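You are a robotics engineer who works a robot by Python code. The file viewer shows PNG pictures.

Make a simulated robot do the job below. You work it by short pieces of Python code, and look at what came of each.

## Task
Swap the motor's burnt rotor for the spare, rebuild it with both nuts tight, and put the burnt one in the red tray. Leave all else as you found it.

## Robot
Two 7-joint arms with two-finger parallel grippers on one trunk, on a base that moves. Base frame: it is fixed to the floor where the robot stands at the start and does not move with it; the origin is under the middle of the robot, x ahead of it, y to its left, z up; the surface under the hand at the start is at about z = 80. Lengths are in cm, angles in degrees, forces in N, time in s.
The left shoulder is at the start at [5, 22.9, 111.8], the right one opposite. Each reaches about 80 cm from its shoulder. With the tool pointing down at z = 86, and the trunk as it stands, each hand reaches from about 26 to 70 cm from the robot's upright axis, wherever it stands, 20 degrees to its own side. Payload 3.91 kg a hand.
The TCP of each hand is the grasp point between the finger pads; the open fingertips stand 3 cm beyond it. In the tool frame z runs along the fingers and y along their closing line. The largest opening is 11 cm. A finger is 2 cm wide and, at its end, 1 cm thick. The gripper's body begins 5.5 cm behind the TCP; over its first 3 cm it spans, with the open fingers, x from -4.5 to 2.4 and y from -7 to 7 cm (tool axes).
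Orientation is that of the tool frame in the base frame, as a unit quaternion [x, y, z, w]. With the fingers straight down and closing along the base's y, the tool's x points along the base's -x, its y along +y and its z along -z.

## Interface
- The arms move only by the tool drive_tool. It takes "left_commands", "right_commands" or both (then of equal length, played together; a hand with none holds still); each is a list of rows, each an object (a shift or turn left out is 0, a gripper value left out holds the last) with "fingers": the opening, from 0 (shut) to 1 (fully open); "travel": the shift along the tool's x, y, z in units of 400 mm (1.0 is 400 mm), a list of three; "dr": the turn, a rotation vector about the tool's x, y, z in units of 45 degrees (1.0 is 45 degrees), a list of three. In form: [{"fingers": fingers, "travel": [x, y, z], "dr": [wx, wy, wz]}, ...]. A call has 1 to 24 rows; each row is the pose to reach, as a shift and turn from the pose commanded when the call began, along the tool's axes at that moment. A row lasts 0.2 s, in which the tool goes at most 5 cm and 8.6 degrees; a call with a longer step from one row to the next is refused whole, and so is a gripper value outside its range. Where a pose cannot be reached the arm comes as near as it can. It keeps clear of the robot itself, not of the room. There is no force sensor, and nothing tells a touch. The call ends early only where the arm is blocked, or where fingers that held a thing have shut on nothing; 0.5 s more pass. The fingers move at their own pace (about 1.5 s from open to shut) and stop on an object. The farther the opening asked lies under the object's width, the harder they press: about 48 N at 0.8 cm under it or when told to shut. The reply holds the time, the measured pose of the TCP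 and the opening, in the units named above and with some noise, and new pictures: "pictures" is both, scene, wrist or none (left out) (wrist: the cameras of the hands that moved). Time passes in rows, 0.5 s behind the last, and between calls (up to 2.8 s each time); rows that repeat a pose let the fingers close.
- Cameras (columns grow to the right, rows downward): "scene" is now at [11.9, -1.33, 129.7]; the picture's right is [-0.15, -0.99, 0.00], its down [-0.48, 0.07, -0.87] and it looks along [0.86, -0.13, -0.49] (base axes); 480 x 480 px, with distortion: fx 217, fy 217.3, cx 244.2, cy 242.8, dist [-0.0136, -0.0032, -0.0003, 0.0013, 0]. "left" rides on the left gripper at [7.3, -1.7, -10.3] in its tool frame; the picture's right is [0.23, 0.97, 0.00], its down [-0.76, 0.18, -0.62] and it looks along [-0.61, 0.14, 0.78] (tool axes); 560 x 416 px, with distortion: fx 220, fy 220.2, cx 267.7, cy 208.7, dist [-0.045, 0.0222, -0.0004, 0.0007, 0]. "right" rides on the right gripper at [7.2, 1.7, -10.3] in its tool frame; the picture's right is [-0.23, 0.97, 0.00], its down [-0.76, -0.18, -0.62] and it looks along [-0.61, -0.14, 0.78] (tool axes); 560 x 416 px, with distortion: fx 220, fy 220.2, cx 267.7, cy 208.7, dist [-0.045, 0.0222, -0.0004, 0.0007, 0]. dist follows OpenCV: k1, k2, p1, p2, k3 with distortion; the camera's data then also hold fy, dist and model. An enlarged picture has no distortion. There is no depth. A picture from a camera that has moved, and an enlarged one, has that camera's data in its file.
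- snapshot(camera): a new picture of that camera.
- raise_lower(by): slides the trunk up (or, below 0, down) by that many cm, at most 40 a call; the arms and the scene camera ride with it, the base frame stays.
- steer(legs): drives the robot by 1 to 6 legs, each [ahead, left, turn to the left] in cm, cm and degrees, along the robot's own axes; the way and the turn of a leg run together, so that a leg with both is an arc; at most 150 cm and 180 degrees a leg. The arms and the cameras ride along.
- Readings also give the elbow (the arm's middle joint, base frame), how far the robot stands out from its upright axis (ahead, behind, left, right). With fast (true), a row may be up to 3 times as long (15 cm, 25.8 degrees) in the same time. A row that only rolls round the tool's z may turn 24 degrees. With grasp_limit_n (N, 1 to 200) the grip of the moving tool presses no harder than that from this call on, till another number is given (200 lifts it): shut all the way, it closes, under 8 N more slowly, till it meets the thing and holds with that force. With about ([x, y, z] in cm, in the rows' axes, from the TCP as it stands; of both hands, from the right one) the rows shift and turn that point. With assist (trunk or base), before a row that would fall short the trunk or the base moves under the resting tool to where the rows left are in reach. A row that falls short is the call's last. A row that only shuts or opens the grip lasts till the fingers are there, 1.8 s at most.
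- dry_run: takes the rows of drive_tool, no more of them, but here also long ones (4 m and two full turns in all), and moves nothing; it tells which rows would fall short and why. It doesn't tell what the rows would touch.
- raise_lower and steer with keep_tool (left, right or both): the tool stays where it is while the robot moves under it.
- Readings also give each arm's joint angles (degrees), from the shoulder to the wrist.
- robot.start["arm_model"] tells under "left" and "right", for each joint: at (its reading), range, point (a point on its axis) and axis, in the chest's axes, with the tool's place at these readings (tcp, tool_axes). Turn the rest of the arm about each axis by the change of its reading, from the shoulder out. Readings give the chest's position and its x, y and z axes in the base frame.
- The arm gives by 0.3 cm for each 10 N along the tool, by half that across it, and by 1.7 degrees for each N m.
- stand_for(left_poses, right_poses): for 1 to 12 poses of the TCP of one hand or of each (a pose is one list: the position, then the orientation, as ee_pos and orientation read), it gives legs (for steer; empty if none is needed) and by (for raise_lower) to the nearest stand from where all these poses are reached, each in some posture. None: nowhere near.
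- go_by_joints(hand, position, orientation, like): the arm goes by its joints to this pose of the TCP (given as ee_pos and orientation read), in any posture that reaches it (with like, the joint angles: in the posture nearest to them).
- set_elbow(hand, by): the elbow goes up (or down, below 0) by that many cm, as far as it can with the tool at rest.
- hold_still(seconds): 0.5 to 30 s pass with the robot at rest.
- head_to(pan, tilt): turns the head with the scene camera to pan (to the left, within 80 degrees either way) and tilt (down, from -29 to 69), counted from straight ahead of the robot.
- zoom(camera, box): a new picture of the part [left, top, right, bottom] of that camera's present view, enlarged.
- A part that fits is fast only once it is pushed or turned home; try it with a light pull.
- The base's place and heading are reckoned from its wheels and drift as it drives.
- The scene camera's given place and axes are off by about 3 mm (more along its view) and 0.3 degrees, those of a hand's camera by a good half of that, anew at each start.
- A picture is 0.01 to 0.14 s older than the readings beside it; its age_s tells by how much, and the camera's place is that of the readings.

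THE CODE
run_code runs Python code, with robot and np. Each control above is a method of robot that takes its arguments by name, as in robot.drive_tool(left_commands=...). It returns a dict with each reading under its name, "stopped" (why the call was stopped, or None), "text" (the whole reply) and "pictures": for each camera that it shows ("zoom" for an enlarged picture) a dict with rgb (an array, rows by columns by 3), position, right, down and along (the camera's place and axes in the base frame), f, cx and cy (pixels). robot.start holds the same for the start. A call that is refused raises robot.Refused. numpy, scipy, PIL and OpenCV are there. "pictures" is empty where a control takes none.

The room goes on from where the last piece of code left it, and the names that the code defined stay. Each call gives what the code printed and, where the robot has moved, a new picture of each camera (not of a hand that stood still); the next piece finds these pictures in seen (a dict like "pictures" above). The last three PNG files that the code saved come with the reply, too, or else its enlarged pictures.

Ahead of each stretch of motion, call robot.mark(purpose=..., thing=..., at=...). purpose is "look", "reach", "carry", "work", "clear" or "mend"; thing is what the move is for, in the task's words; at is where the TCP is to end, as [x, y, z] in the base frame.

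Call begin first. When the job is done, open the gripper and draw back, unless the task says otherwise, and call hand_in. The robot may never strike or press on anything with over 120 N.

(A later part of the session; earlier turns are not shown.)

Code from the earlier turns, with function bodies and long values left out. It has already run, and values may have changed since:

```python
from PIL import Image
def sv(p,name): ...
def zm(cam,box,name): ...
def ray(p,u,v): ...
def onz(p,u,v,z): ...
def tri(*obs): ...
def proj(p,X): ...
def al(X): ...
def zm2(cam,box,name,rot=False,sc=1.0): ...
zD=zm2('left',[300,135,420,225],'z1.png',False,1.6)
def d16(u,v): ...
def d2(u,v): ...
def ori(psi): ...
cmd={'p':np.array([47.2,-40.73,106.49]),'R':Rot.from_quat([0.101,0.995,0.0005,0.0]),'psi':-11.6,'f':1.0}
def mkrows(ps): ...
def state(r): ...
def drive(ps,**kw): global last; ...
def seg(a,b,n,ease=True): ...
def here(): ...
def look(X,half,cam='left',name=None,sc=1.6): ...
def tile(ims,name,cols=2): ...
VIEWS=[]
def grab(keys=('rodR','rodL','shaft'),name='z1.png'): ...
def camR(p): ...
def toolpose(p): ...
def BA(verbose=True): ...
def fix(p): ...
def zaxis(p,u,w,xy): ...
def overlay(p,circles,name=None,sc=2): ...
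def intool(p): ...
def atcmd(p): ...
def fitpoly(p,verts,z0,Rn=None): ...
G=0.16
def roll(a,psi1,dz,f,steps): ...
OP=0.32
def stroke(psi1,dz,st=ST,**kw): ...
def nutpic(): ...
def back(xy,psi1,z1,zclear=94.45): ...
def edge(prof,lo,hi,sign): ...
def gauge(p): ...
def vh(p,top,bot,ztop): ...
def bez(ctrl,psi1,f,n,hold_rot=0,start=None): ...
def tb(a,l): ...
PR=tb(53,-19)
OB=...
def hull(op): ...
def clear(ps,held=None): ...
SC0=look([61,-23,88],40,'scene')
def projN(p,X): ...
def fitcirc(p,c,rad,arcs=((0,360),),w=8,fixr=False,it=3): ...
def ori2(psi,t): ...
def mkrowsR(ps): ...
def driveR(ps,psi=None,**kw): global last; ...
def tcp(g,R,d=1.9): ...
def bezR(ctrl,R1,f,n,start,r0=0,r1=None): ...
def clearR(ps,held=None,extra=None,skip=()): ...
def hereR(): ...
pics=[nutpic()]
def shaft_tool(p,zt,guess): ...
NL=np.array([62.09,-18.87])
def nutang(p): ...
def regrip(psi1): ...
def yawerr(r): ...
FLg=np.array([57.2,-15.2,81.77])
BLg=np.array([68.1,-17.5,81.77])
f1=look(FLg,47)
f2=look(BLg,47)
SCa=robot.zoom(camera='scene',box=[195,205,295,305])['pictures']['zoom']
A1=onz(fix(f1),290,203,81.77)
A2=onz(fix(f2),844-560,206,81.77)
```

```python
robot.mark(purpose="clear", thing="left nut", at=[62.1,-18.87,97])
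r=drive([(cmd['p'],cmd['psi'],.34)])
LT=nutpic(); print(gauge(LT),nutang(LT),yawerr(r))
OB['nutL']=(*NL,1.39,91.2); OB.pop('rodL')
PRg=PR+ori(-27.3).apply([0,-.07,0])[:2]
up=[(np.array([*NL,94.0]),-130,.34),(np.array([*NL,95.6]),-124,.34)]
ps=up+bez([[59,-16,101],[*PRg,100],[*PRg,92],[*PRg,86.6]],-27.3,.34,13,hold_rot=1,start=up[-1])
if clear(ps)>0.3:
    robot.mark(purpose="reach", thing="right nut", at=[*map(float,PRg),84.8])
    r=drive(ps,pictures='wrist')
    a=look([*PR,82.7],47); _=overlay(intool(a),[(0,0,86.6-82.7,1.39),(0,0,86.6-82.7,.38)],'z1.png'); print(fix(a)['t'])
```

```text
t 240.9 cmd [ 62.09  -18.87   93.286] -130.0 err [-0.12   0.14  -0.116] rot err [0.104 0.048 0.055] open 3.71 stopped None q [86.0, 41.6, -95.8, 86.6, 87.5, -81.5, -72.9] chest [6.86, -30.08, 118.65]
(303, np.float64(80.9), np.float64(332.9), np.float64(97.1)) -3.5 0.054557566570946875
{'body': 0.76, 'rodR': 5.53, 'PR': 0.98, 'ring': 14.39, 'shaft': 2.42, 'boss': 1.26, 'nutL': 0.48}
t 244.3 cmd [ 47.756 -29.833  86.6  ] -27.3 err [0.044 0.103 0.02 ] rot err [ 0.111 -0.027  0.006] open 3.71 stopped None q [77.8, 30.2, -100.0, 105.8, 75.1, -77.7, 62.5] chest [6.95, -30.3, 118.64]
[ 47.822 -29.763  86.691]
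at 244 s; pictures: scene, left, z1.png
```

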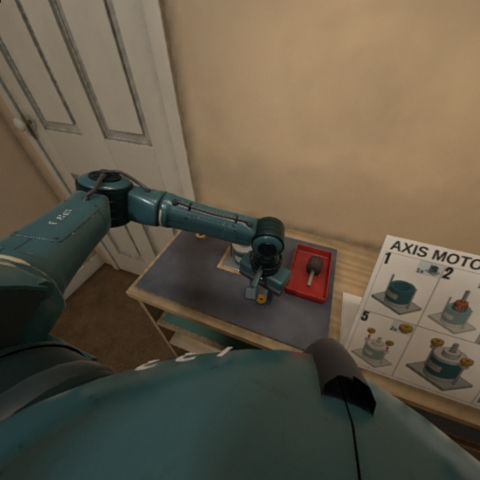

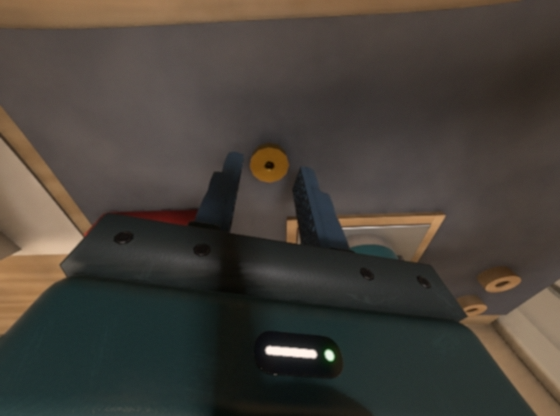

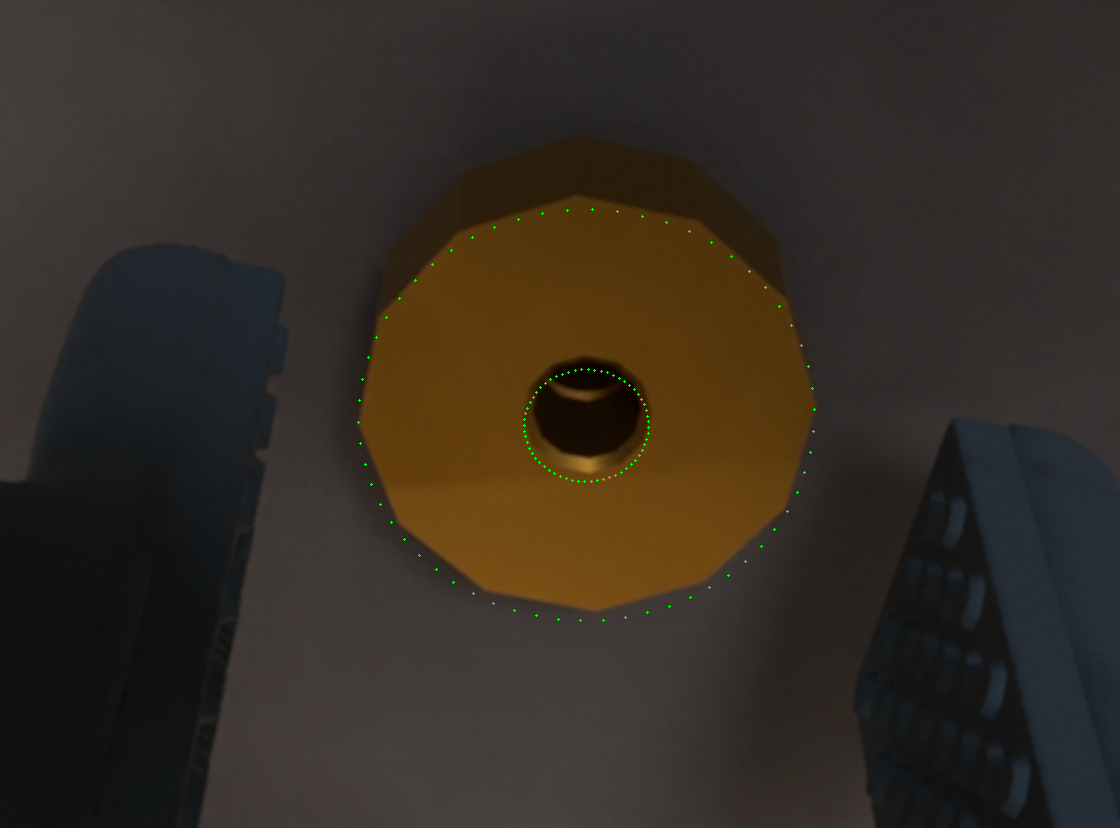

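```python
g=PRg+cmd['R'].apply([.05,0,0])[:2]
r=drive([(np.array([*g,z]),-27.3,.34) for z in (86.0,85.2,84.78)])
r=drive([(cmd['p'],-27.3,G)]); pics=[nutpic()]; print(gauge(pics[-1]))
OB.pop('PR'); NR=np.array([60.08,-28.24])
up=[(np.array([*g,85.3]),-27.3,G)]
ps=up+bez([[*g,96],[53,-32,100],[*NR,100.5],[*NR,97.4]],92.7,G,14,start=up[-1])
robot.mark(purpose="carry", thing="right nut", at=[*map(float,NR),93.7])
if r['left_opening']>2.3 and clear(ps,2.7)>0.5:
    r=drive(ps,pictures='wrist')
    a=look([*NR,90],47); zt=97.4; print(fix(a)['t'])
    _=overlay(intool(a),[(0,0,2.11,1.39),(0,0,2.11,.38),(0,0,zt-90.95,.2),(0,0,zt-89.7,.48)],'z1.png')
    v=grab(('FR','BR'),'z3.png')
    SC=look([61,-25,90],25,'scene','z2.png',2)
```

```text
t 245.1 cmd [ 47.711 -29.81   84.78 ] -27.3 err [0.009 0.2   0.13 ] rot err [-0.111  0.027 -0.133] open 3.71 stopped None q [76.6, 29.8, -102.0, 104.4, 73.5, -75.2, 62.2] chest [6.98, -30.16, 118.81]
t 245.9 cmd [ 47.711 -29.81   84.78 ] -27.3 err [-0.001  0.18   0.14 ] rot err [-0.111  0.027 -0.133] open 2.63 stopped None q [76.5, 29.8, -102.0, 104.4, 73.5, -75.2, 62.2] chest [6.98, -30.16, 118.81]
(283, np.float64(74.2), np.float64(327.5), np.float64(114.6))
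{'body': 2.76, 'rodR': 3.55, 'ring': 23.61, 'shaft': 3.04, 'boss': 3.68, 'nutL': 7.58}
t 249.3 cmd [ 60.08 -28.24  97.4 ] 92.7 err [0.17 0.17 0.01] rot err [-0.    -0.    -0.107] open 2.63 stopped None q [85.5, 29.1, -87.8, 84.3, 86.1, -89.6, 159.4] chest [6.98, -30.16, 118.77]
[ 60.222 -28.042  97.498]
8 ['FR', 'BR']
at 249 s; pictures: scene, left, z1.png, z3.png, z2.png
```

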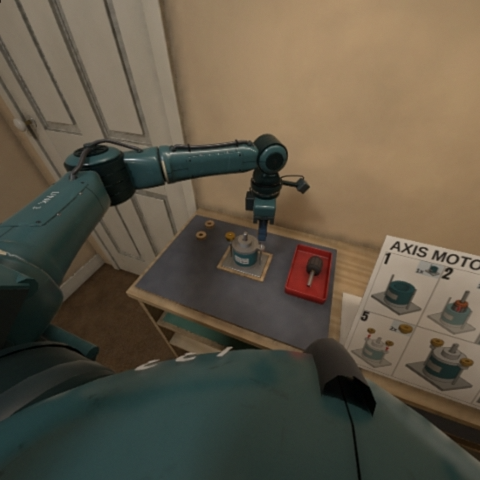

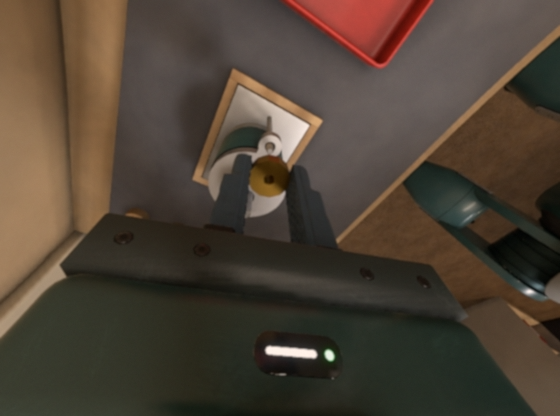

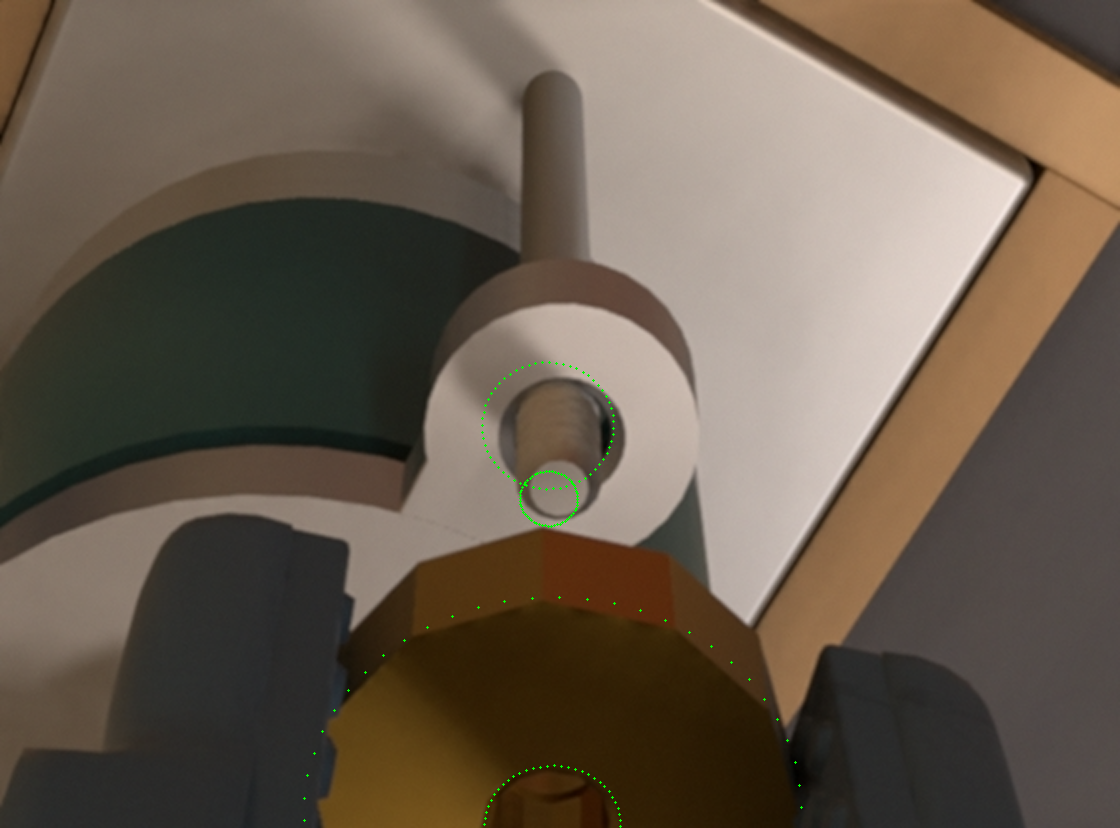

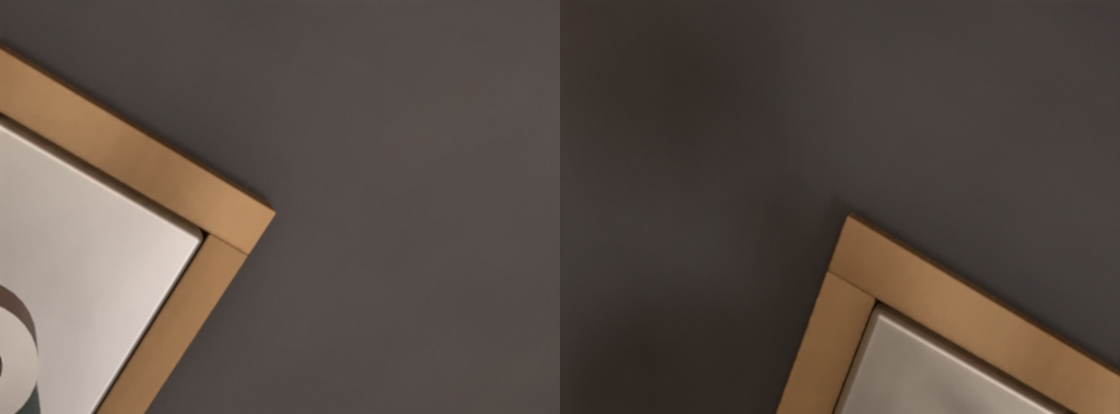

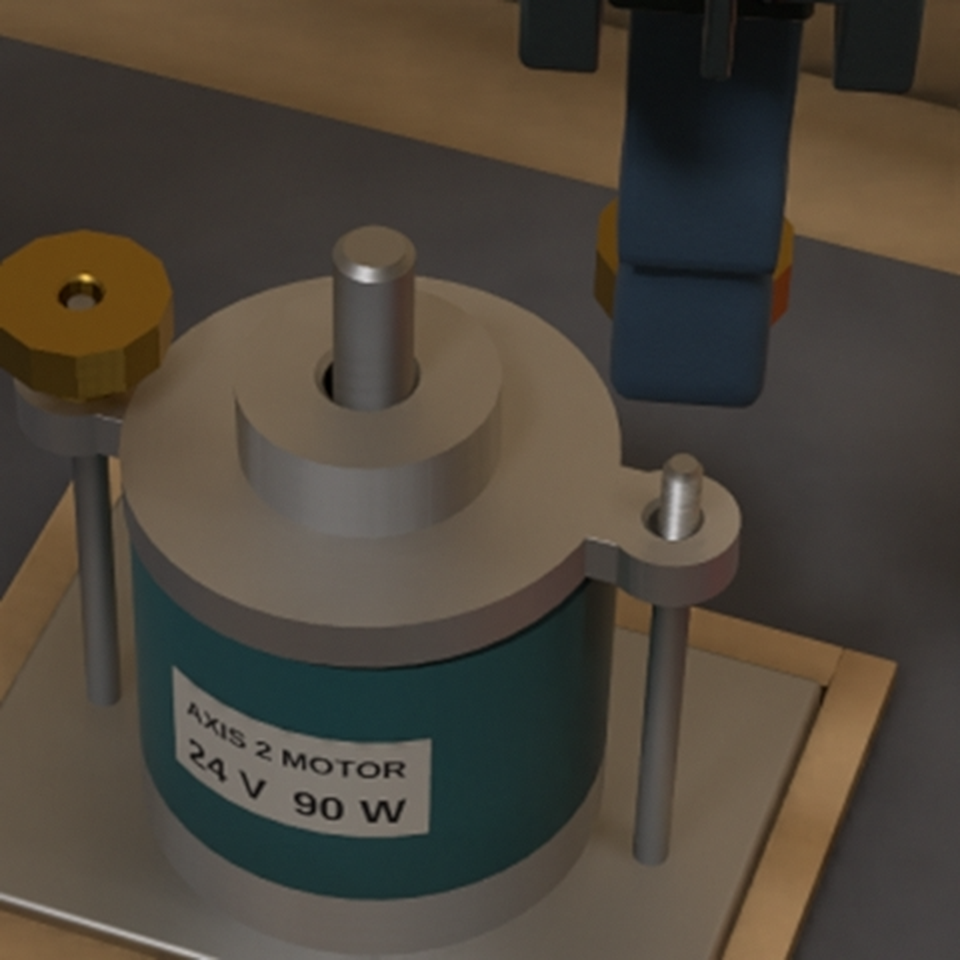

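```python
zt=97.44
l0=onz(intool(a),*d2(559,488),zt-90.95); v8=VIEWS[8]
F0=onz(intool(v8['FR']),275.5,213.5,zt-81.77); G0=onz(intool(v8['BR']),847-560,216,zt-81.77); print(l0,np.linalg.norm(F0-G0))
NRc=NR+cmd['R'].apply([.05,.05,0])[:2]
r=drive([(np.array([*NRc,z]),92.7,G) for z in (96.7,95.6,94.85)])
v=grab(('FR','BR'),'z3.png')
b=look([*NR,90],47); zt=94.85; print(fix(b)['t'])
_=overlay(intool(b),[(0,0,2.11,1.39),(0,0,zt-81.8,.3)],'z1.png')
```

```text
[0.075 0.057 6.49 ] 11.148481536618393
t 250.2 cmd [ 60.032 -28.292  94.85 ] 92.7 err [-0.092  0.062  0.06 ] rot err [-0.079 -0.083 -0.107] open 2.63 stopped None q [82.9, 28.8, -88.6, 84.0, 84.1, -87.3, 159.5] chest [6.98, -30.16, 118.77]
9 ['FR', 'BR']
[ 60.118 -28.101  94.84 ]
at 250 s; pictures: scene, left, z3.png, z1.png
```

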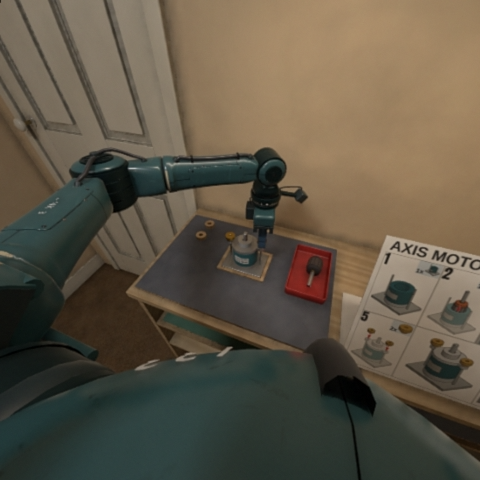

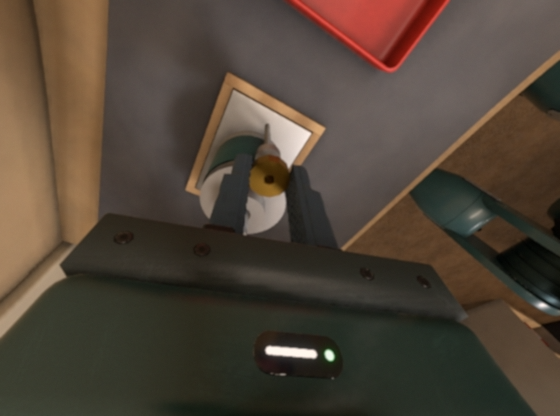

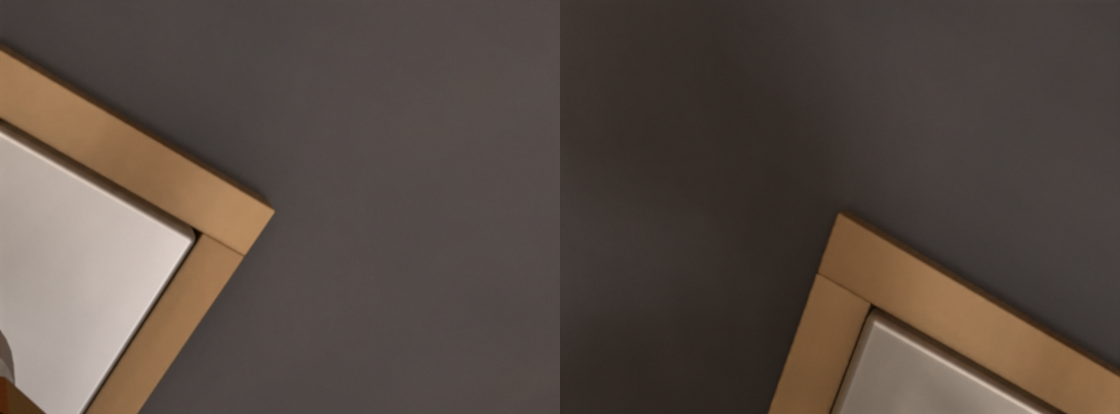

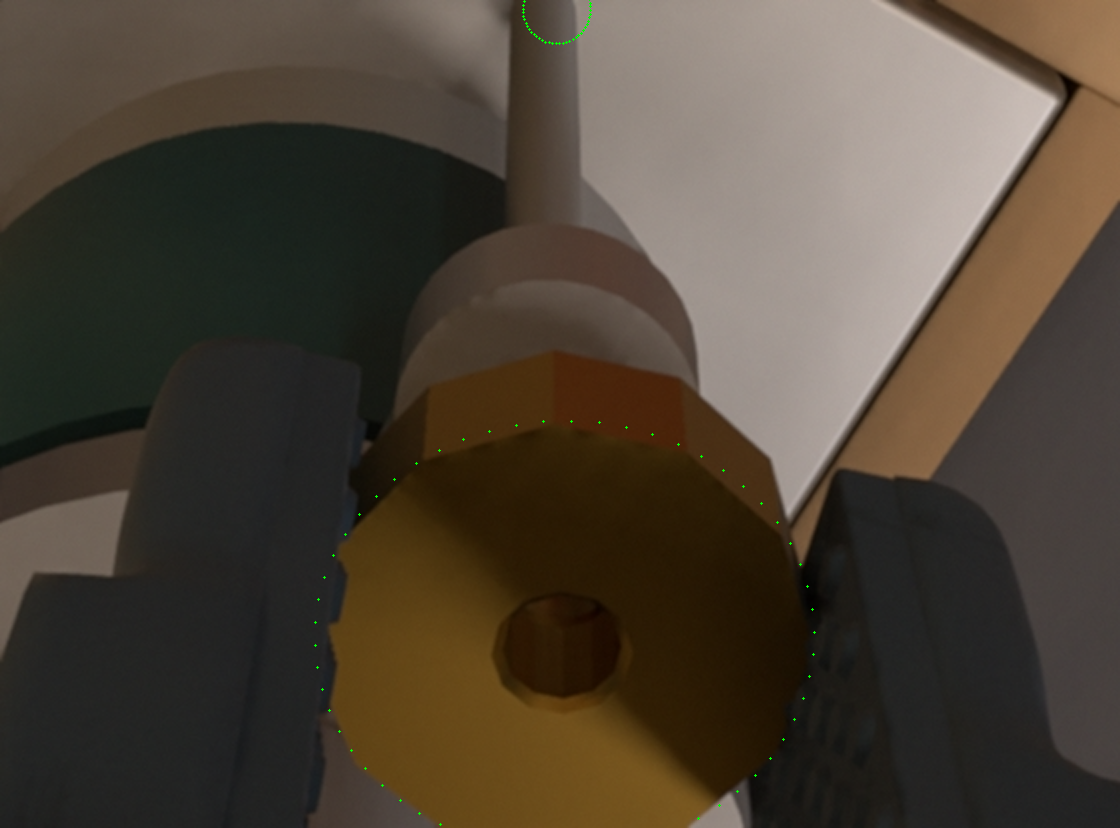

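```python
v=VIEWS[9]; zt=94.87
F1=onz(intool(v['FR']),274.5,211.5,zt-81.77); G1=onz(intool(v['BR']),838-560,214,zt-81.77); print(np.linalg.norm(F1-G1),(l0+F1-F0)[:2],(l0+G1-G0)[:2])
e=(l0+(F1-F0+G1-G0)/2)[:2]-[0,-.02]
NRc=NRc+cmd['R'].apply([*(e*0.85),0])[:2]; print(NRc)
r=drive([(np.array([*NRc,z]),92.7,G) for z in (94.7,94.45,94.2,93.9,93.6)],pictures='wrist')
pics.append(nutpic()); print(gauge(pics[-1]),fix(pics[-1])['t'])
tile([p['rgb'] for p in pics[-2:]],'z1.png')
```

```text
11.131207690610971 [ 0.006 -0.137] [ 0.001 -0.121]
[ 60.125 -28.291]
t 251.5 cmd [ 60.125 -28.291  93.6  ] 92.7 err [0.035 0.131 0.12 ] rot err [ 0.004 -0.162 -0.107] open 2.63 stopped None q [81.8, 28.5, -89.0, 83.3, 83.1, -86.3, 159.2] chest [6.98, -30.16, 118.77]
(283, np.float64(74.3), np.float64(326.4), np.float64(115.4)) [ 60.152 -28.216  93.785]
at 252 s; pictures: scene, left, z1.png
```

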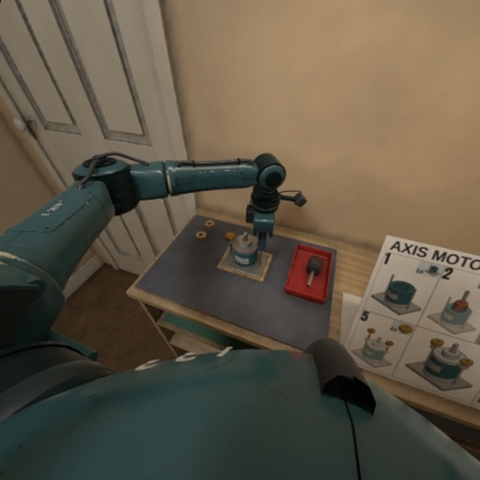

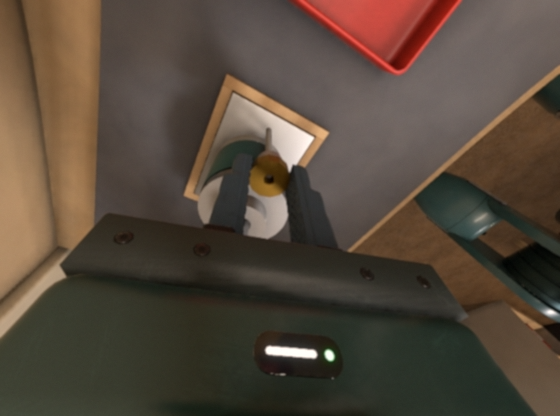

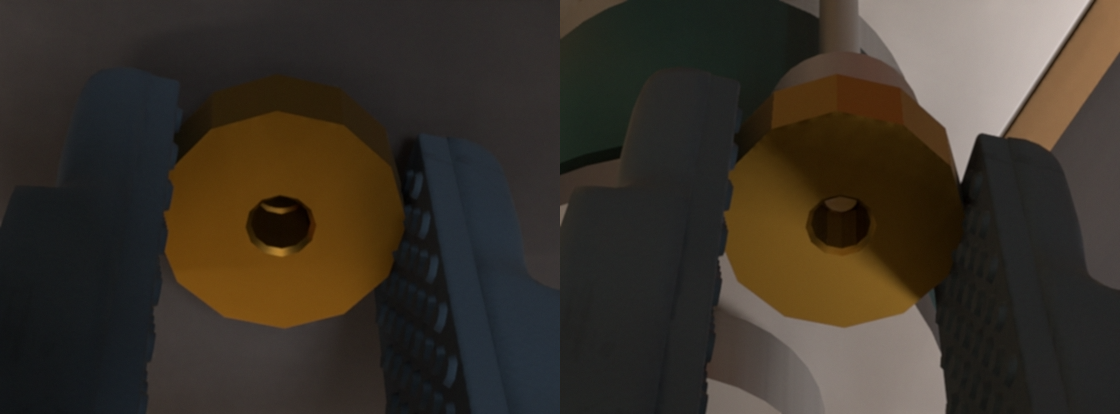

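```python
robot.mark(purpose="work", thing="right nut", at=[60.1,-28.25,93.3])
NR=np.array([60.1,-28.26])
r=drive(roll(here(),-147.3,-0.07,G,[6,10,16,22,23,23,23,23,23,23,22,16,10]))
pics.append(nutpic()); print(gauge(pics[-1]),nutang(pics[-1]))
zn=93.62
for i in range(3):
    r=back(NR,92.7,zn,94.55); pics.append(nutpic()); g0=gauge(pics[-1]); print(g0,nutang(pics[-1]))
    if r['stopped'] or abs(g0[0]-282)>22 or abs(g0[2]-328)>20 or gauge(pics[-3])[3]-g0[3]<1.2: print('check'); break
    r=stroke(-147.3,-0.09); pics.append(nutpic()); print(gauge(pics[-1]),nutang(pics[-1]))
    zn-=0.066
    if r['stopped'] or yawerr(r)>.5 or abs(nutang(pics[-1]))>2.5: break
tile([p['rgb'] for p in pics[-4:]],'z1.png')
SC=look([61,-25,90],25,'scene','z2.png',2)
```

```text
t 254.7 cmd [ 60.125 -28.291  93.53 ] -147.3 err [ 0.025  0.041 -0.05 ] rot err [ 0.045  0.252 -0.07 ] open 2.63 stopped None q [85.3, 28.4, -94.1, 83.1, 86.7, -83.3, -80.8] chest [6.91, -30.14, 118.76]
(283, np.float64(74.6), np.float64(327.9), np.float64(120.0)) -1.1
t 258.0 cmd [ 60.1  -28.26  93.62] 92.7 err [0.08 0.   0.11] rot err [ 0.004 -0.162  0.217] open 3.51 stopped None q [82.8, 28.4, -90.3, 83.0, 84.1, -85.6, 159.4] chest [6.85, -30.03, 118.84]
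(291, np.float64(70.4), np.float64(319.9), np.float64(111.4)) -0.4
t 261.2 cmd [ 60.1  -28.26  93.53] -147.3 err [ 0.03 -0.02  0.13] rot err [ 0.045  0.252 -0.29 ] open 2.64 stopped None q [85.5, 28.5, -94.4, 83.2, 87.0, -83.1, -80.9] chest [6.82, -30.06, 118.79]
(285, np.float64(59.1), np.float64(314.7), np.float64(111.2)) 0.3
t 264.4 cmd [ 60.1   -28.26   93.554] 92.7 err [0.13  0.13  0.056] rot err [-0.004  0.162  0.138] open 3.51 stopped None q [83.7, 28.5, -91.7, 82.9, 85.3, -84.8, 159.2] chest [6.87, -30.03, 118.83]
(287, np.float64(65.3), np.float64(315.4), np.float64(109.3)) -1.5
t 267.7 cmd [ 60.1   -28.26   93.464] -147.3 err [ 0.06  -0.11   0.066] rot err [-0.142  0.078 -0.29 ] open 2.61 stopped None q [85.6, 28.6, -94.7, 83.3, 87.2, -82.7, -80.9] chest [6.89, -30.02, 118.72]
(285, np.float64(62.0), np.float64(317.0), np.float64(108.0)) -0.0
t 270.9 cmd [ 60.1   -28.26   93.488] 92.7 err [0.04  0.2   0.062] rot err [-0.004  0.162  0.217] open 3.54 stopped None q [84.1, 28.7, -92.5, 83.4, 85.5, -84.2, 159.6] chest [6.99, -30.07, 118.69]
(280, np.float64(56.8), np.float64(309.3), np.float64(107.2)) 4.5
t 274.1 cmd [ 60.1   -28.26   93.398] -147.3 err [-0.05   0.07   0.112] rot err [-0.285  0.155  0.073] open 2.63 stopped None q [86.1, 28.6, -95.7, 83.5, 87.6, -81.9, -80.5] chest [6.95, -30.1, 118.71]
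(285, np.float64(57.3), np.float64(312.6), np.float64(105.3)) 0.1
at 274 s; pictures: scene, left, z1.png, z2.png
```

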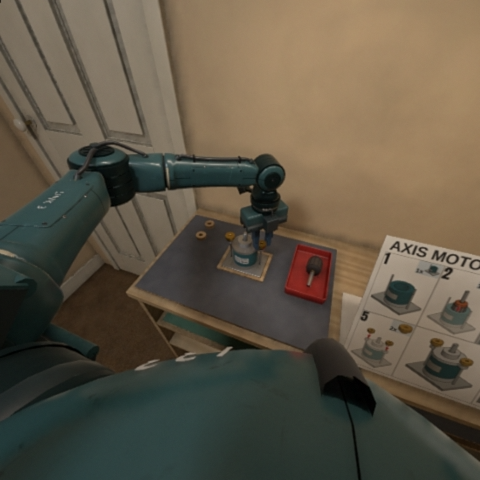

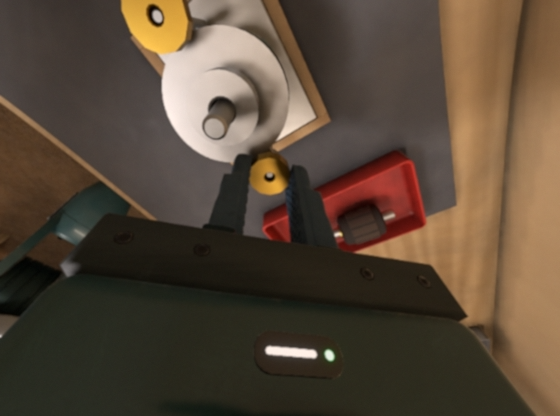

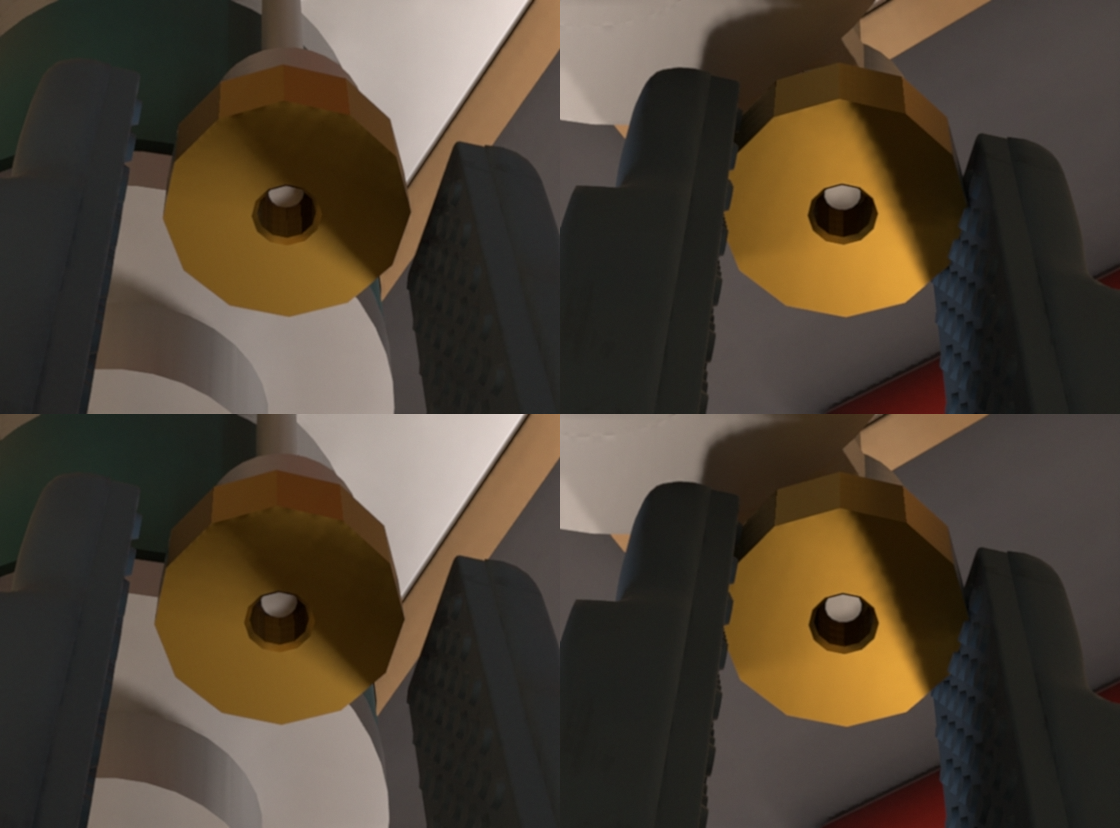

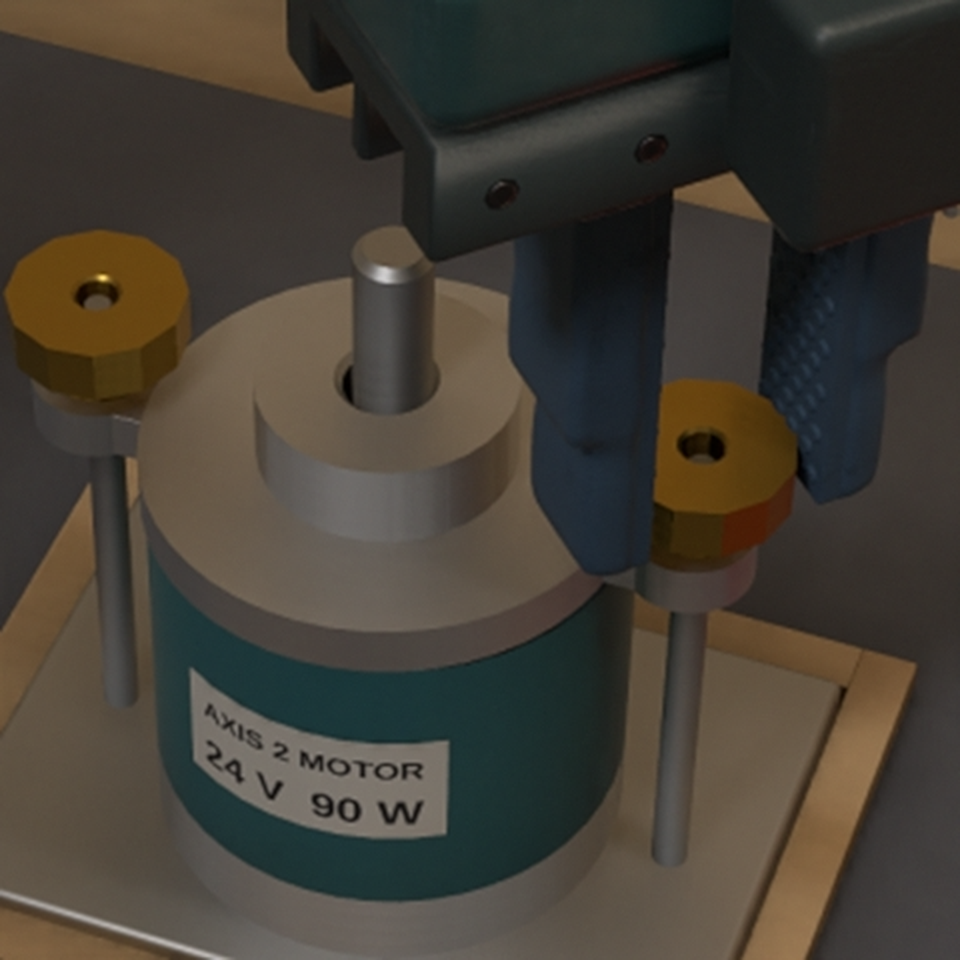

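```python
NR=np.array([60.1,-28.34]); zn=93.39
for i in range(2):
    r=back(NR,92.7,zn,94.5); pics.append(nutpic()); g0=gauge(pics[-1]); print(g0,nutang(pics[-1]))
    if r['stopped'] or abs(g0[0]-282)>22 or abs(g0[2]-328)>22: print('check'); break
    r=stroke(-147.3,-0.08); pics.append(nutpic()); print(gauge(pics[-1]),nutang(pics[-1]))
    zn-=0.06
    if r['stopped'] or yawerr(r)>.5 or abs(nutang(pics[-1]))>2.5: break
tile([p['rgb'] for p in pics[-4:]],'z1.png')
SC=look([61,-25,90],25,'scene','z2.png',2)
```

```text
t 277.3 cmd [ 60.1  -28.34  93.39] 92.7 err [0.23 0.1  0.08] rot err [0.079 0.083 0.055] open 3.54 stopped None q [85.4, 28.4, -94.3, 82.8, 86.8, -83.1, 159.2] chest [7.04, -30.18, 118.6]
(297, np.float64(73.1), np.float64(324.1), np.float64(103.5)) -0.4
t 281.3 cmd [ 60.1  -28.34  93.31] -147.3 err [-0.01  0.22  0.04] rot err [-0.078 -0.142 -0.07 ] open 2.61 stopped None q [86.4, 28.4, -96.3, 83.4, 87.6, -81.6, -80.2] chest [7.05, -30.11, 118.72]
(283, np.float64(71.2), np.float64(327.6), np.float64(102.4)) -1.2
t 284.5 cmd [ 60.1  -28.34  93.33] 92.7 err [ 0.08 -0.14 -0.1 ] rot err [0.075 0.245 0.055] open 3.49 stopped None q [85.1, 27.9, -94.7, 82.5, 86.8, -82.8, 159.2] chest [6.97, -30.15, 118.85]
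(283, np.float64(88.2), np.float64(338.8), np.float64(99.7)) -3.0
t 288.0 cmd [ 60.1  -28.34  93.25] -147.3 err [ 0.28  0.29 -0.2 ] rot err [ 0.032 -0.11   0.402] open 2.62 stopped None q [86.9, 28.4, -97.3, 83.3, 88.0, -80.9, -80.0] chest [7.02, -30.09, 118.76]
(281, np.float64(86.5), np.float64(340.2), np.float64(98.2)) -2.8
at 288 s; pictures: scene, left, z1.png, z2.png
```

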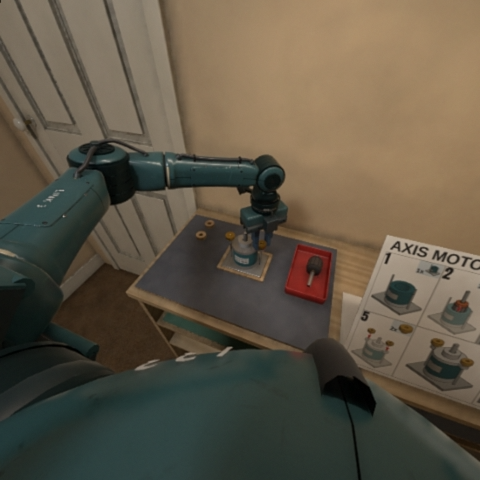

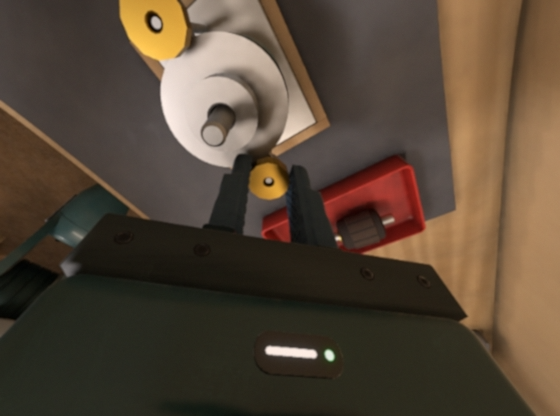

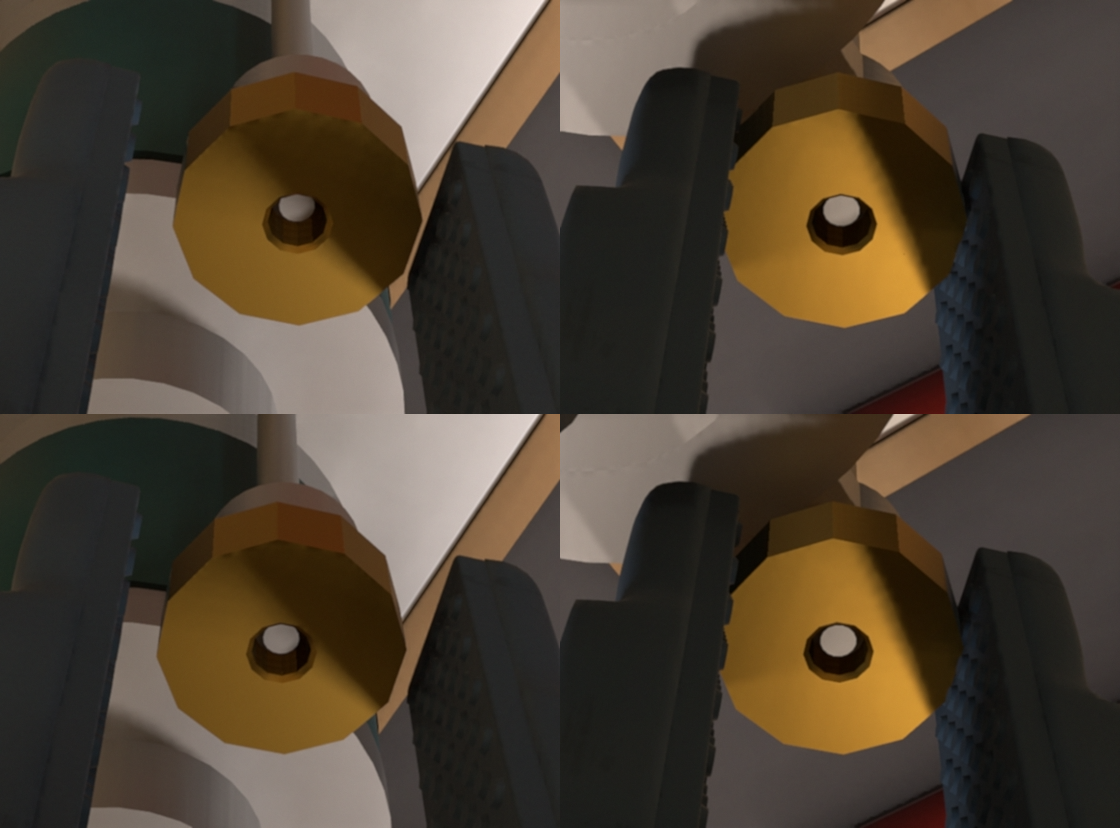

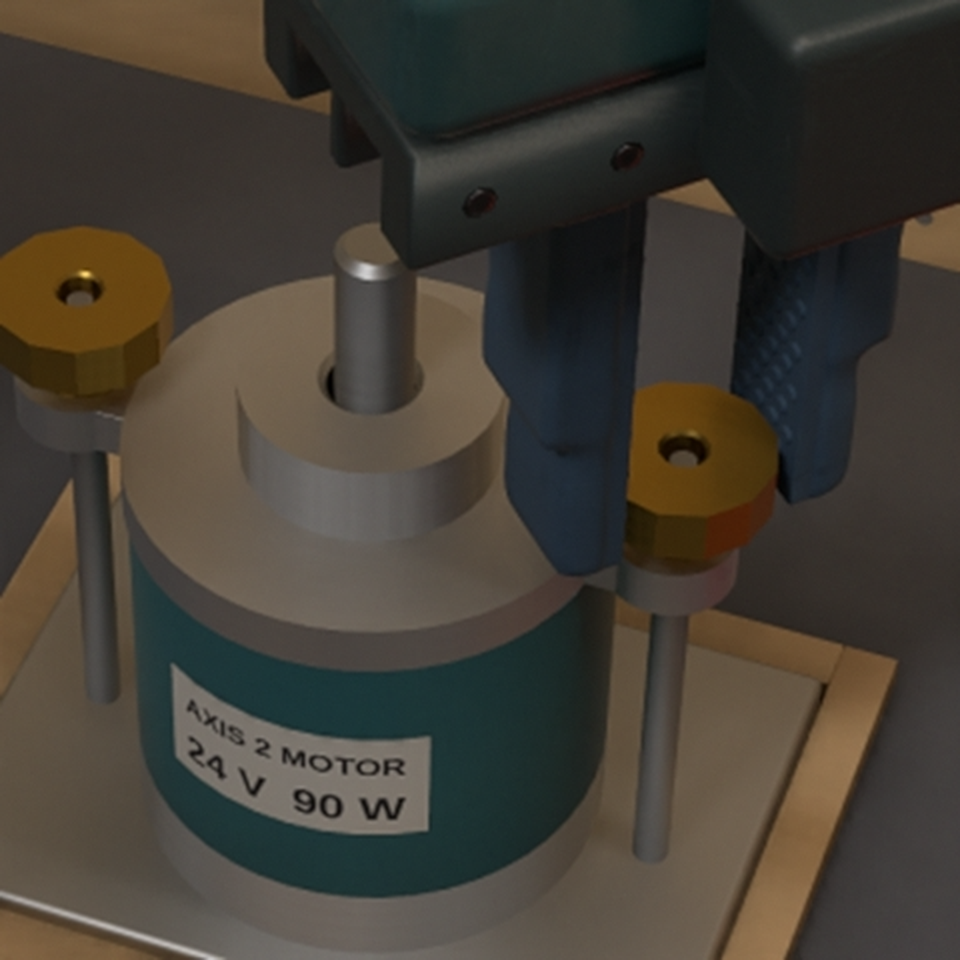

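```python
NR=np.array([60.1,-28.26])
ps=[(cmd['p'],cmd['psi'],OP),(np.array([*NR,93.3]),-139,OP)]
r=drive(ps+roll(ps[-1],-55,0,OP,[20,23,23,18]))
pics.append(nutpic()); print(gauge(pics[-1]),nutang(pics[-1]))
r=stroke(-73.0,0,st=[5,7,6]); pics.append(nutpic()); na=nutang(pics[-1]); print(gauge(pics[-1]),na,yawerr(r))
for i in range(4):
    if r['stopped'] or abs(na)>4.5 or yawerr(r)>0.95: break
    r=drive(roll(here(),cmd['psi']-17,0,G,[5,7,5])); pics.append(nutpic()); na=nutang(pics[-1]); print(gauge(pics[-1]),na,yawerr(r))
tile([p['rgb'] for p in pics[-4:]],'z1.png')
SC=look([61,-23.5,88],32,'scene','z2.png',2)
```

```text
t 290.6 cmd [ 60.1  -28.26  93.3 ] -55.0 err [0.03 0.07 0.03] rot err [ 0.049 -0.155 -0.181] open 3.5 stopped None q [86.9, 28.3, -97.4, 83.2, 88.1, -80.9, 11.8] chest [6.88, -30.09, 118.92]
(279, np.float64(71.0), np.float64(324.1), np.float64(98.5)) 2.3
t 292.4 cmd [ 60.1  -28.26  93.3 ] -73.0 err [0.04 0.14 0.  ] rot err [-0.092  0.068  0.819] open 2.64 stopped None q [86.5, 28.6, -96.7, 83.4, 87.9, -81.2, -5.3] chest [6.89, -30.1, 118.92]
(287, np.float64(82.7), np.float64(330.9), np.float64(96.6)) -6.1 0.8188652591006264
at 292 s; pictures: scene, left, z1.png, z2.png
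```

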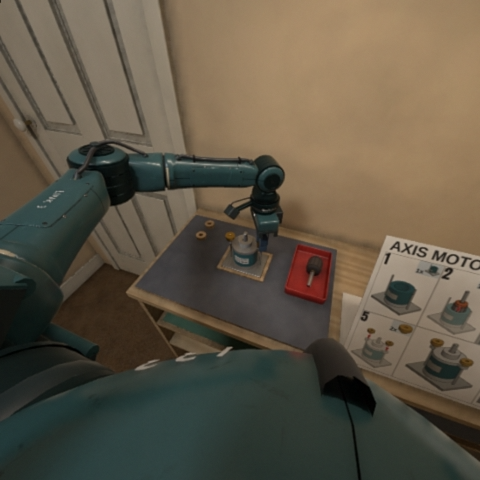

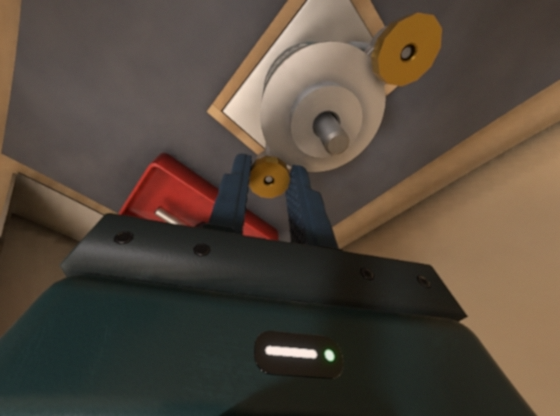

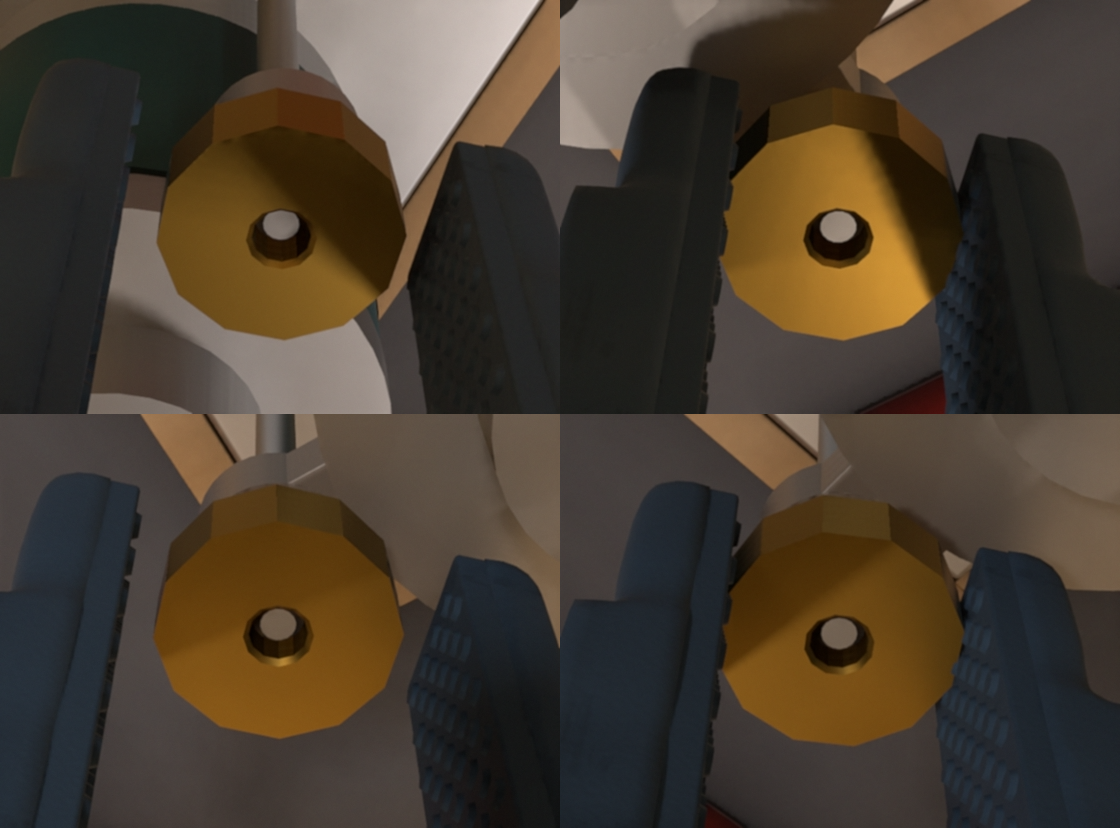

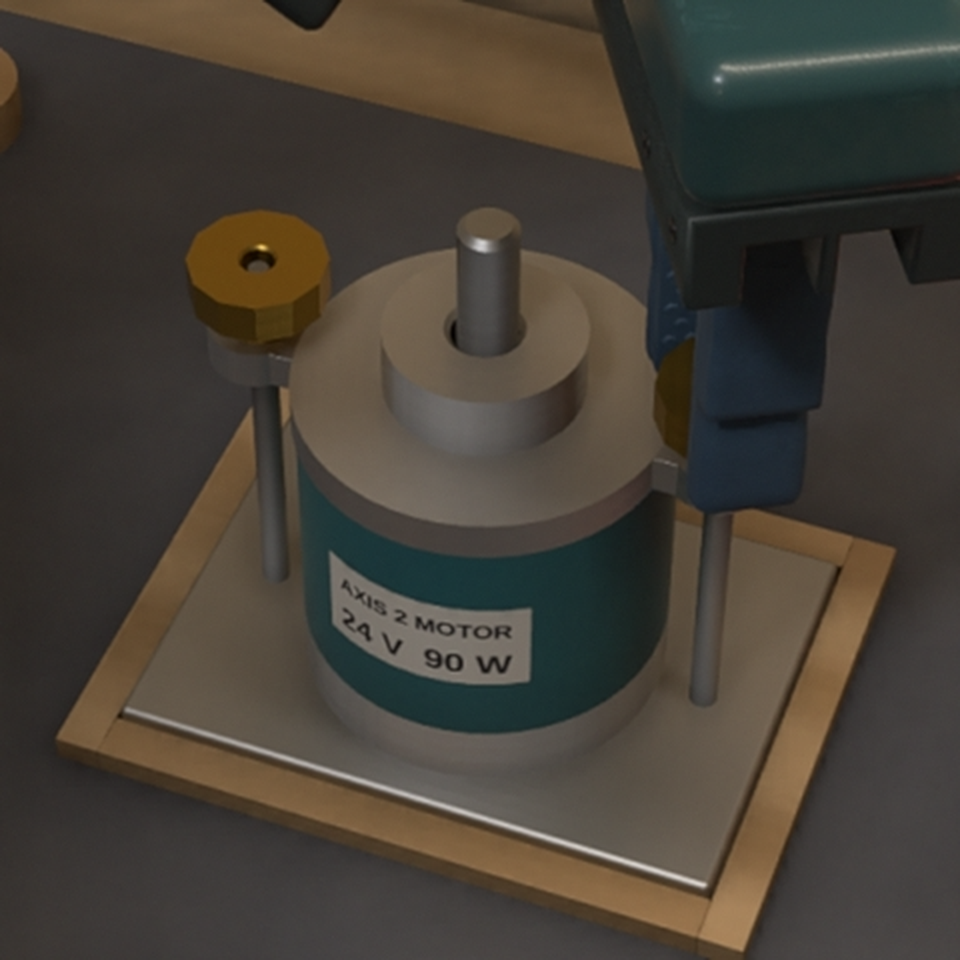

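```python
r=drive(roll(here(),cmd['psi']-14,0,G,[4,6,4])); pics.append(nutpic()); na=nutang(pics[-1]); print(gauge(pics[-1]),na,yawerr(r))
tile([p['rgb'] for p in pics[-2:]],'z1.png')
SC=look([61,-23.5,88],32,'scene','z2.png',2)
```

```text
t 293.4 cmd [ 60.1  -28.26  93.3 ] -87.0 err [0.06 0.06 0.02] rot err [-0.008  0.324 -0.083] open 2.67 stopped None q [86.2, 28.2, -96.3, 82.8, 87.9, -81.6, -20.4] chest [6.86, -30.09, 118.92]
(271, np.float64(75.0), np.float64(322.9), np.float64(102.0)) 9.3 -0.08316446126783109
at 293 s; pictures: scene, left, z1.png, z2.png
```

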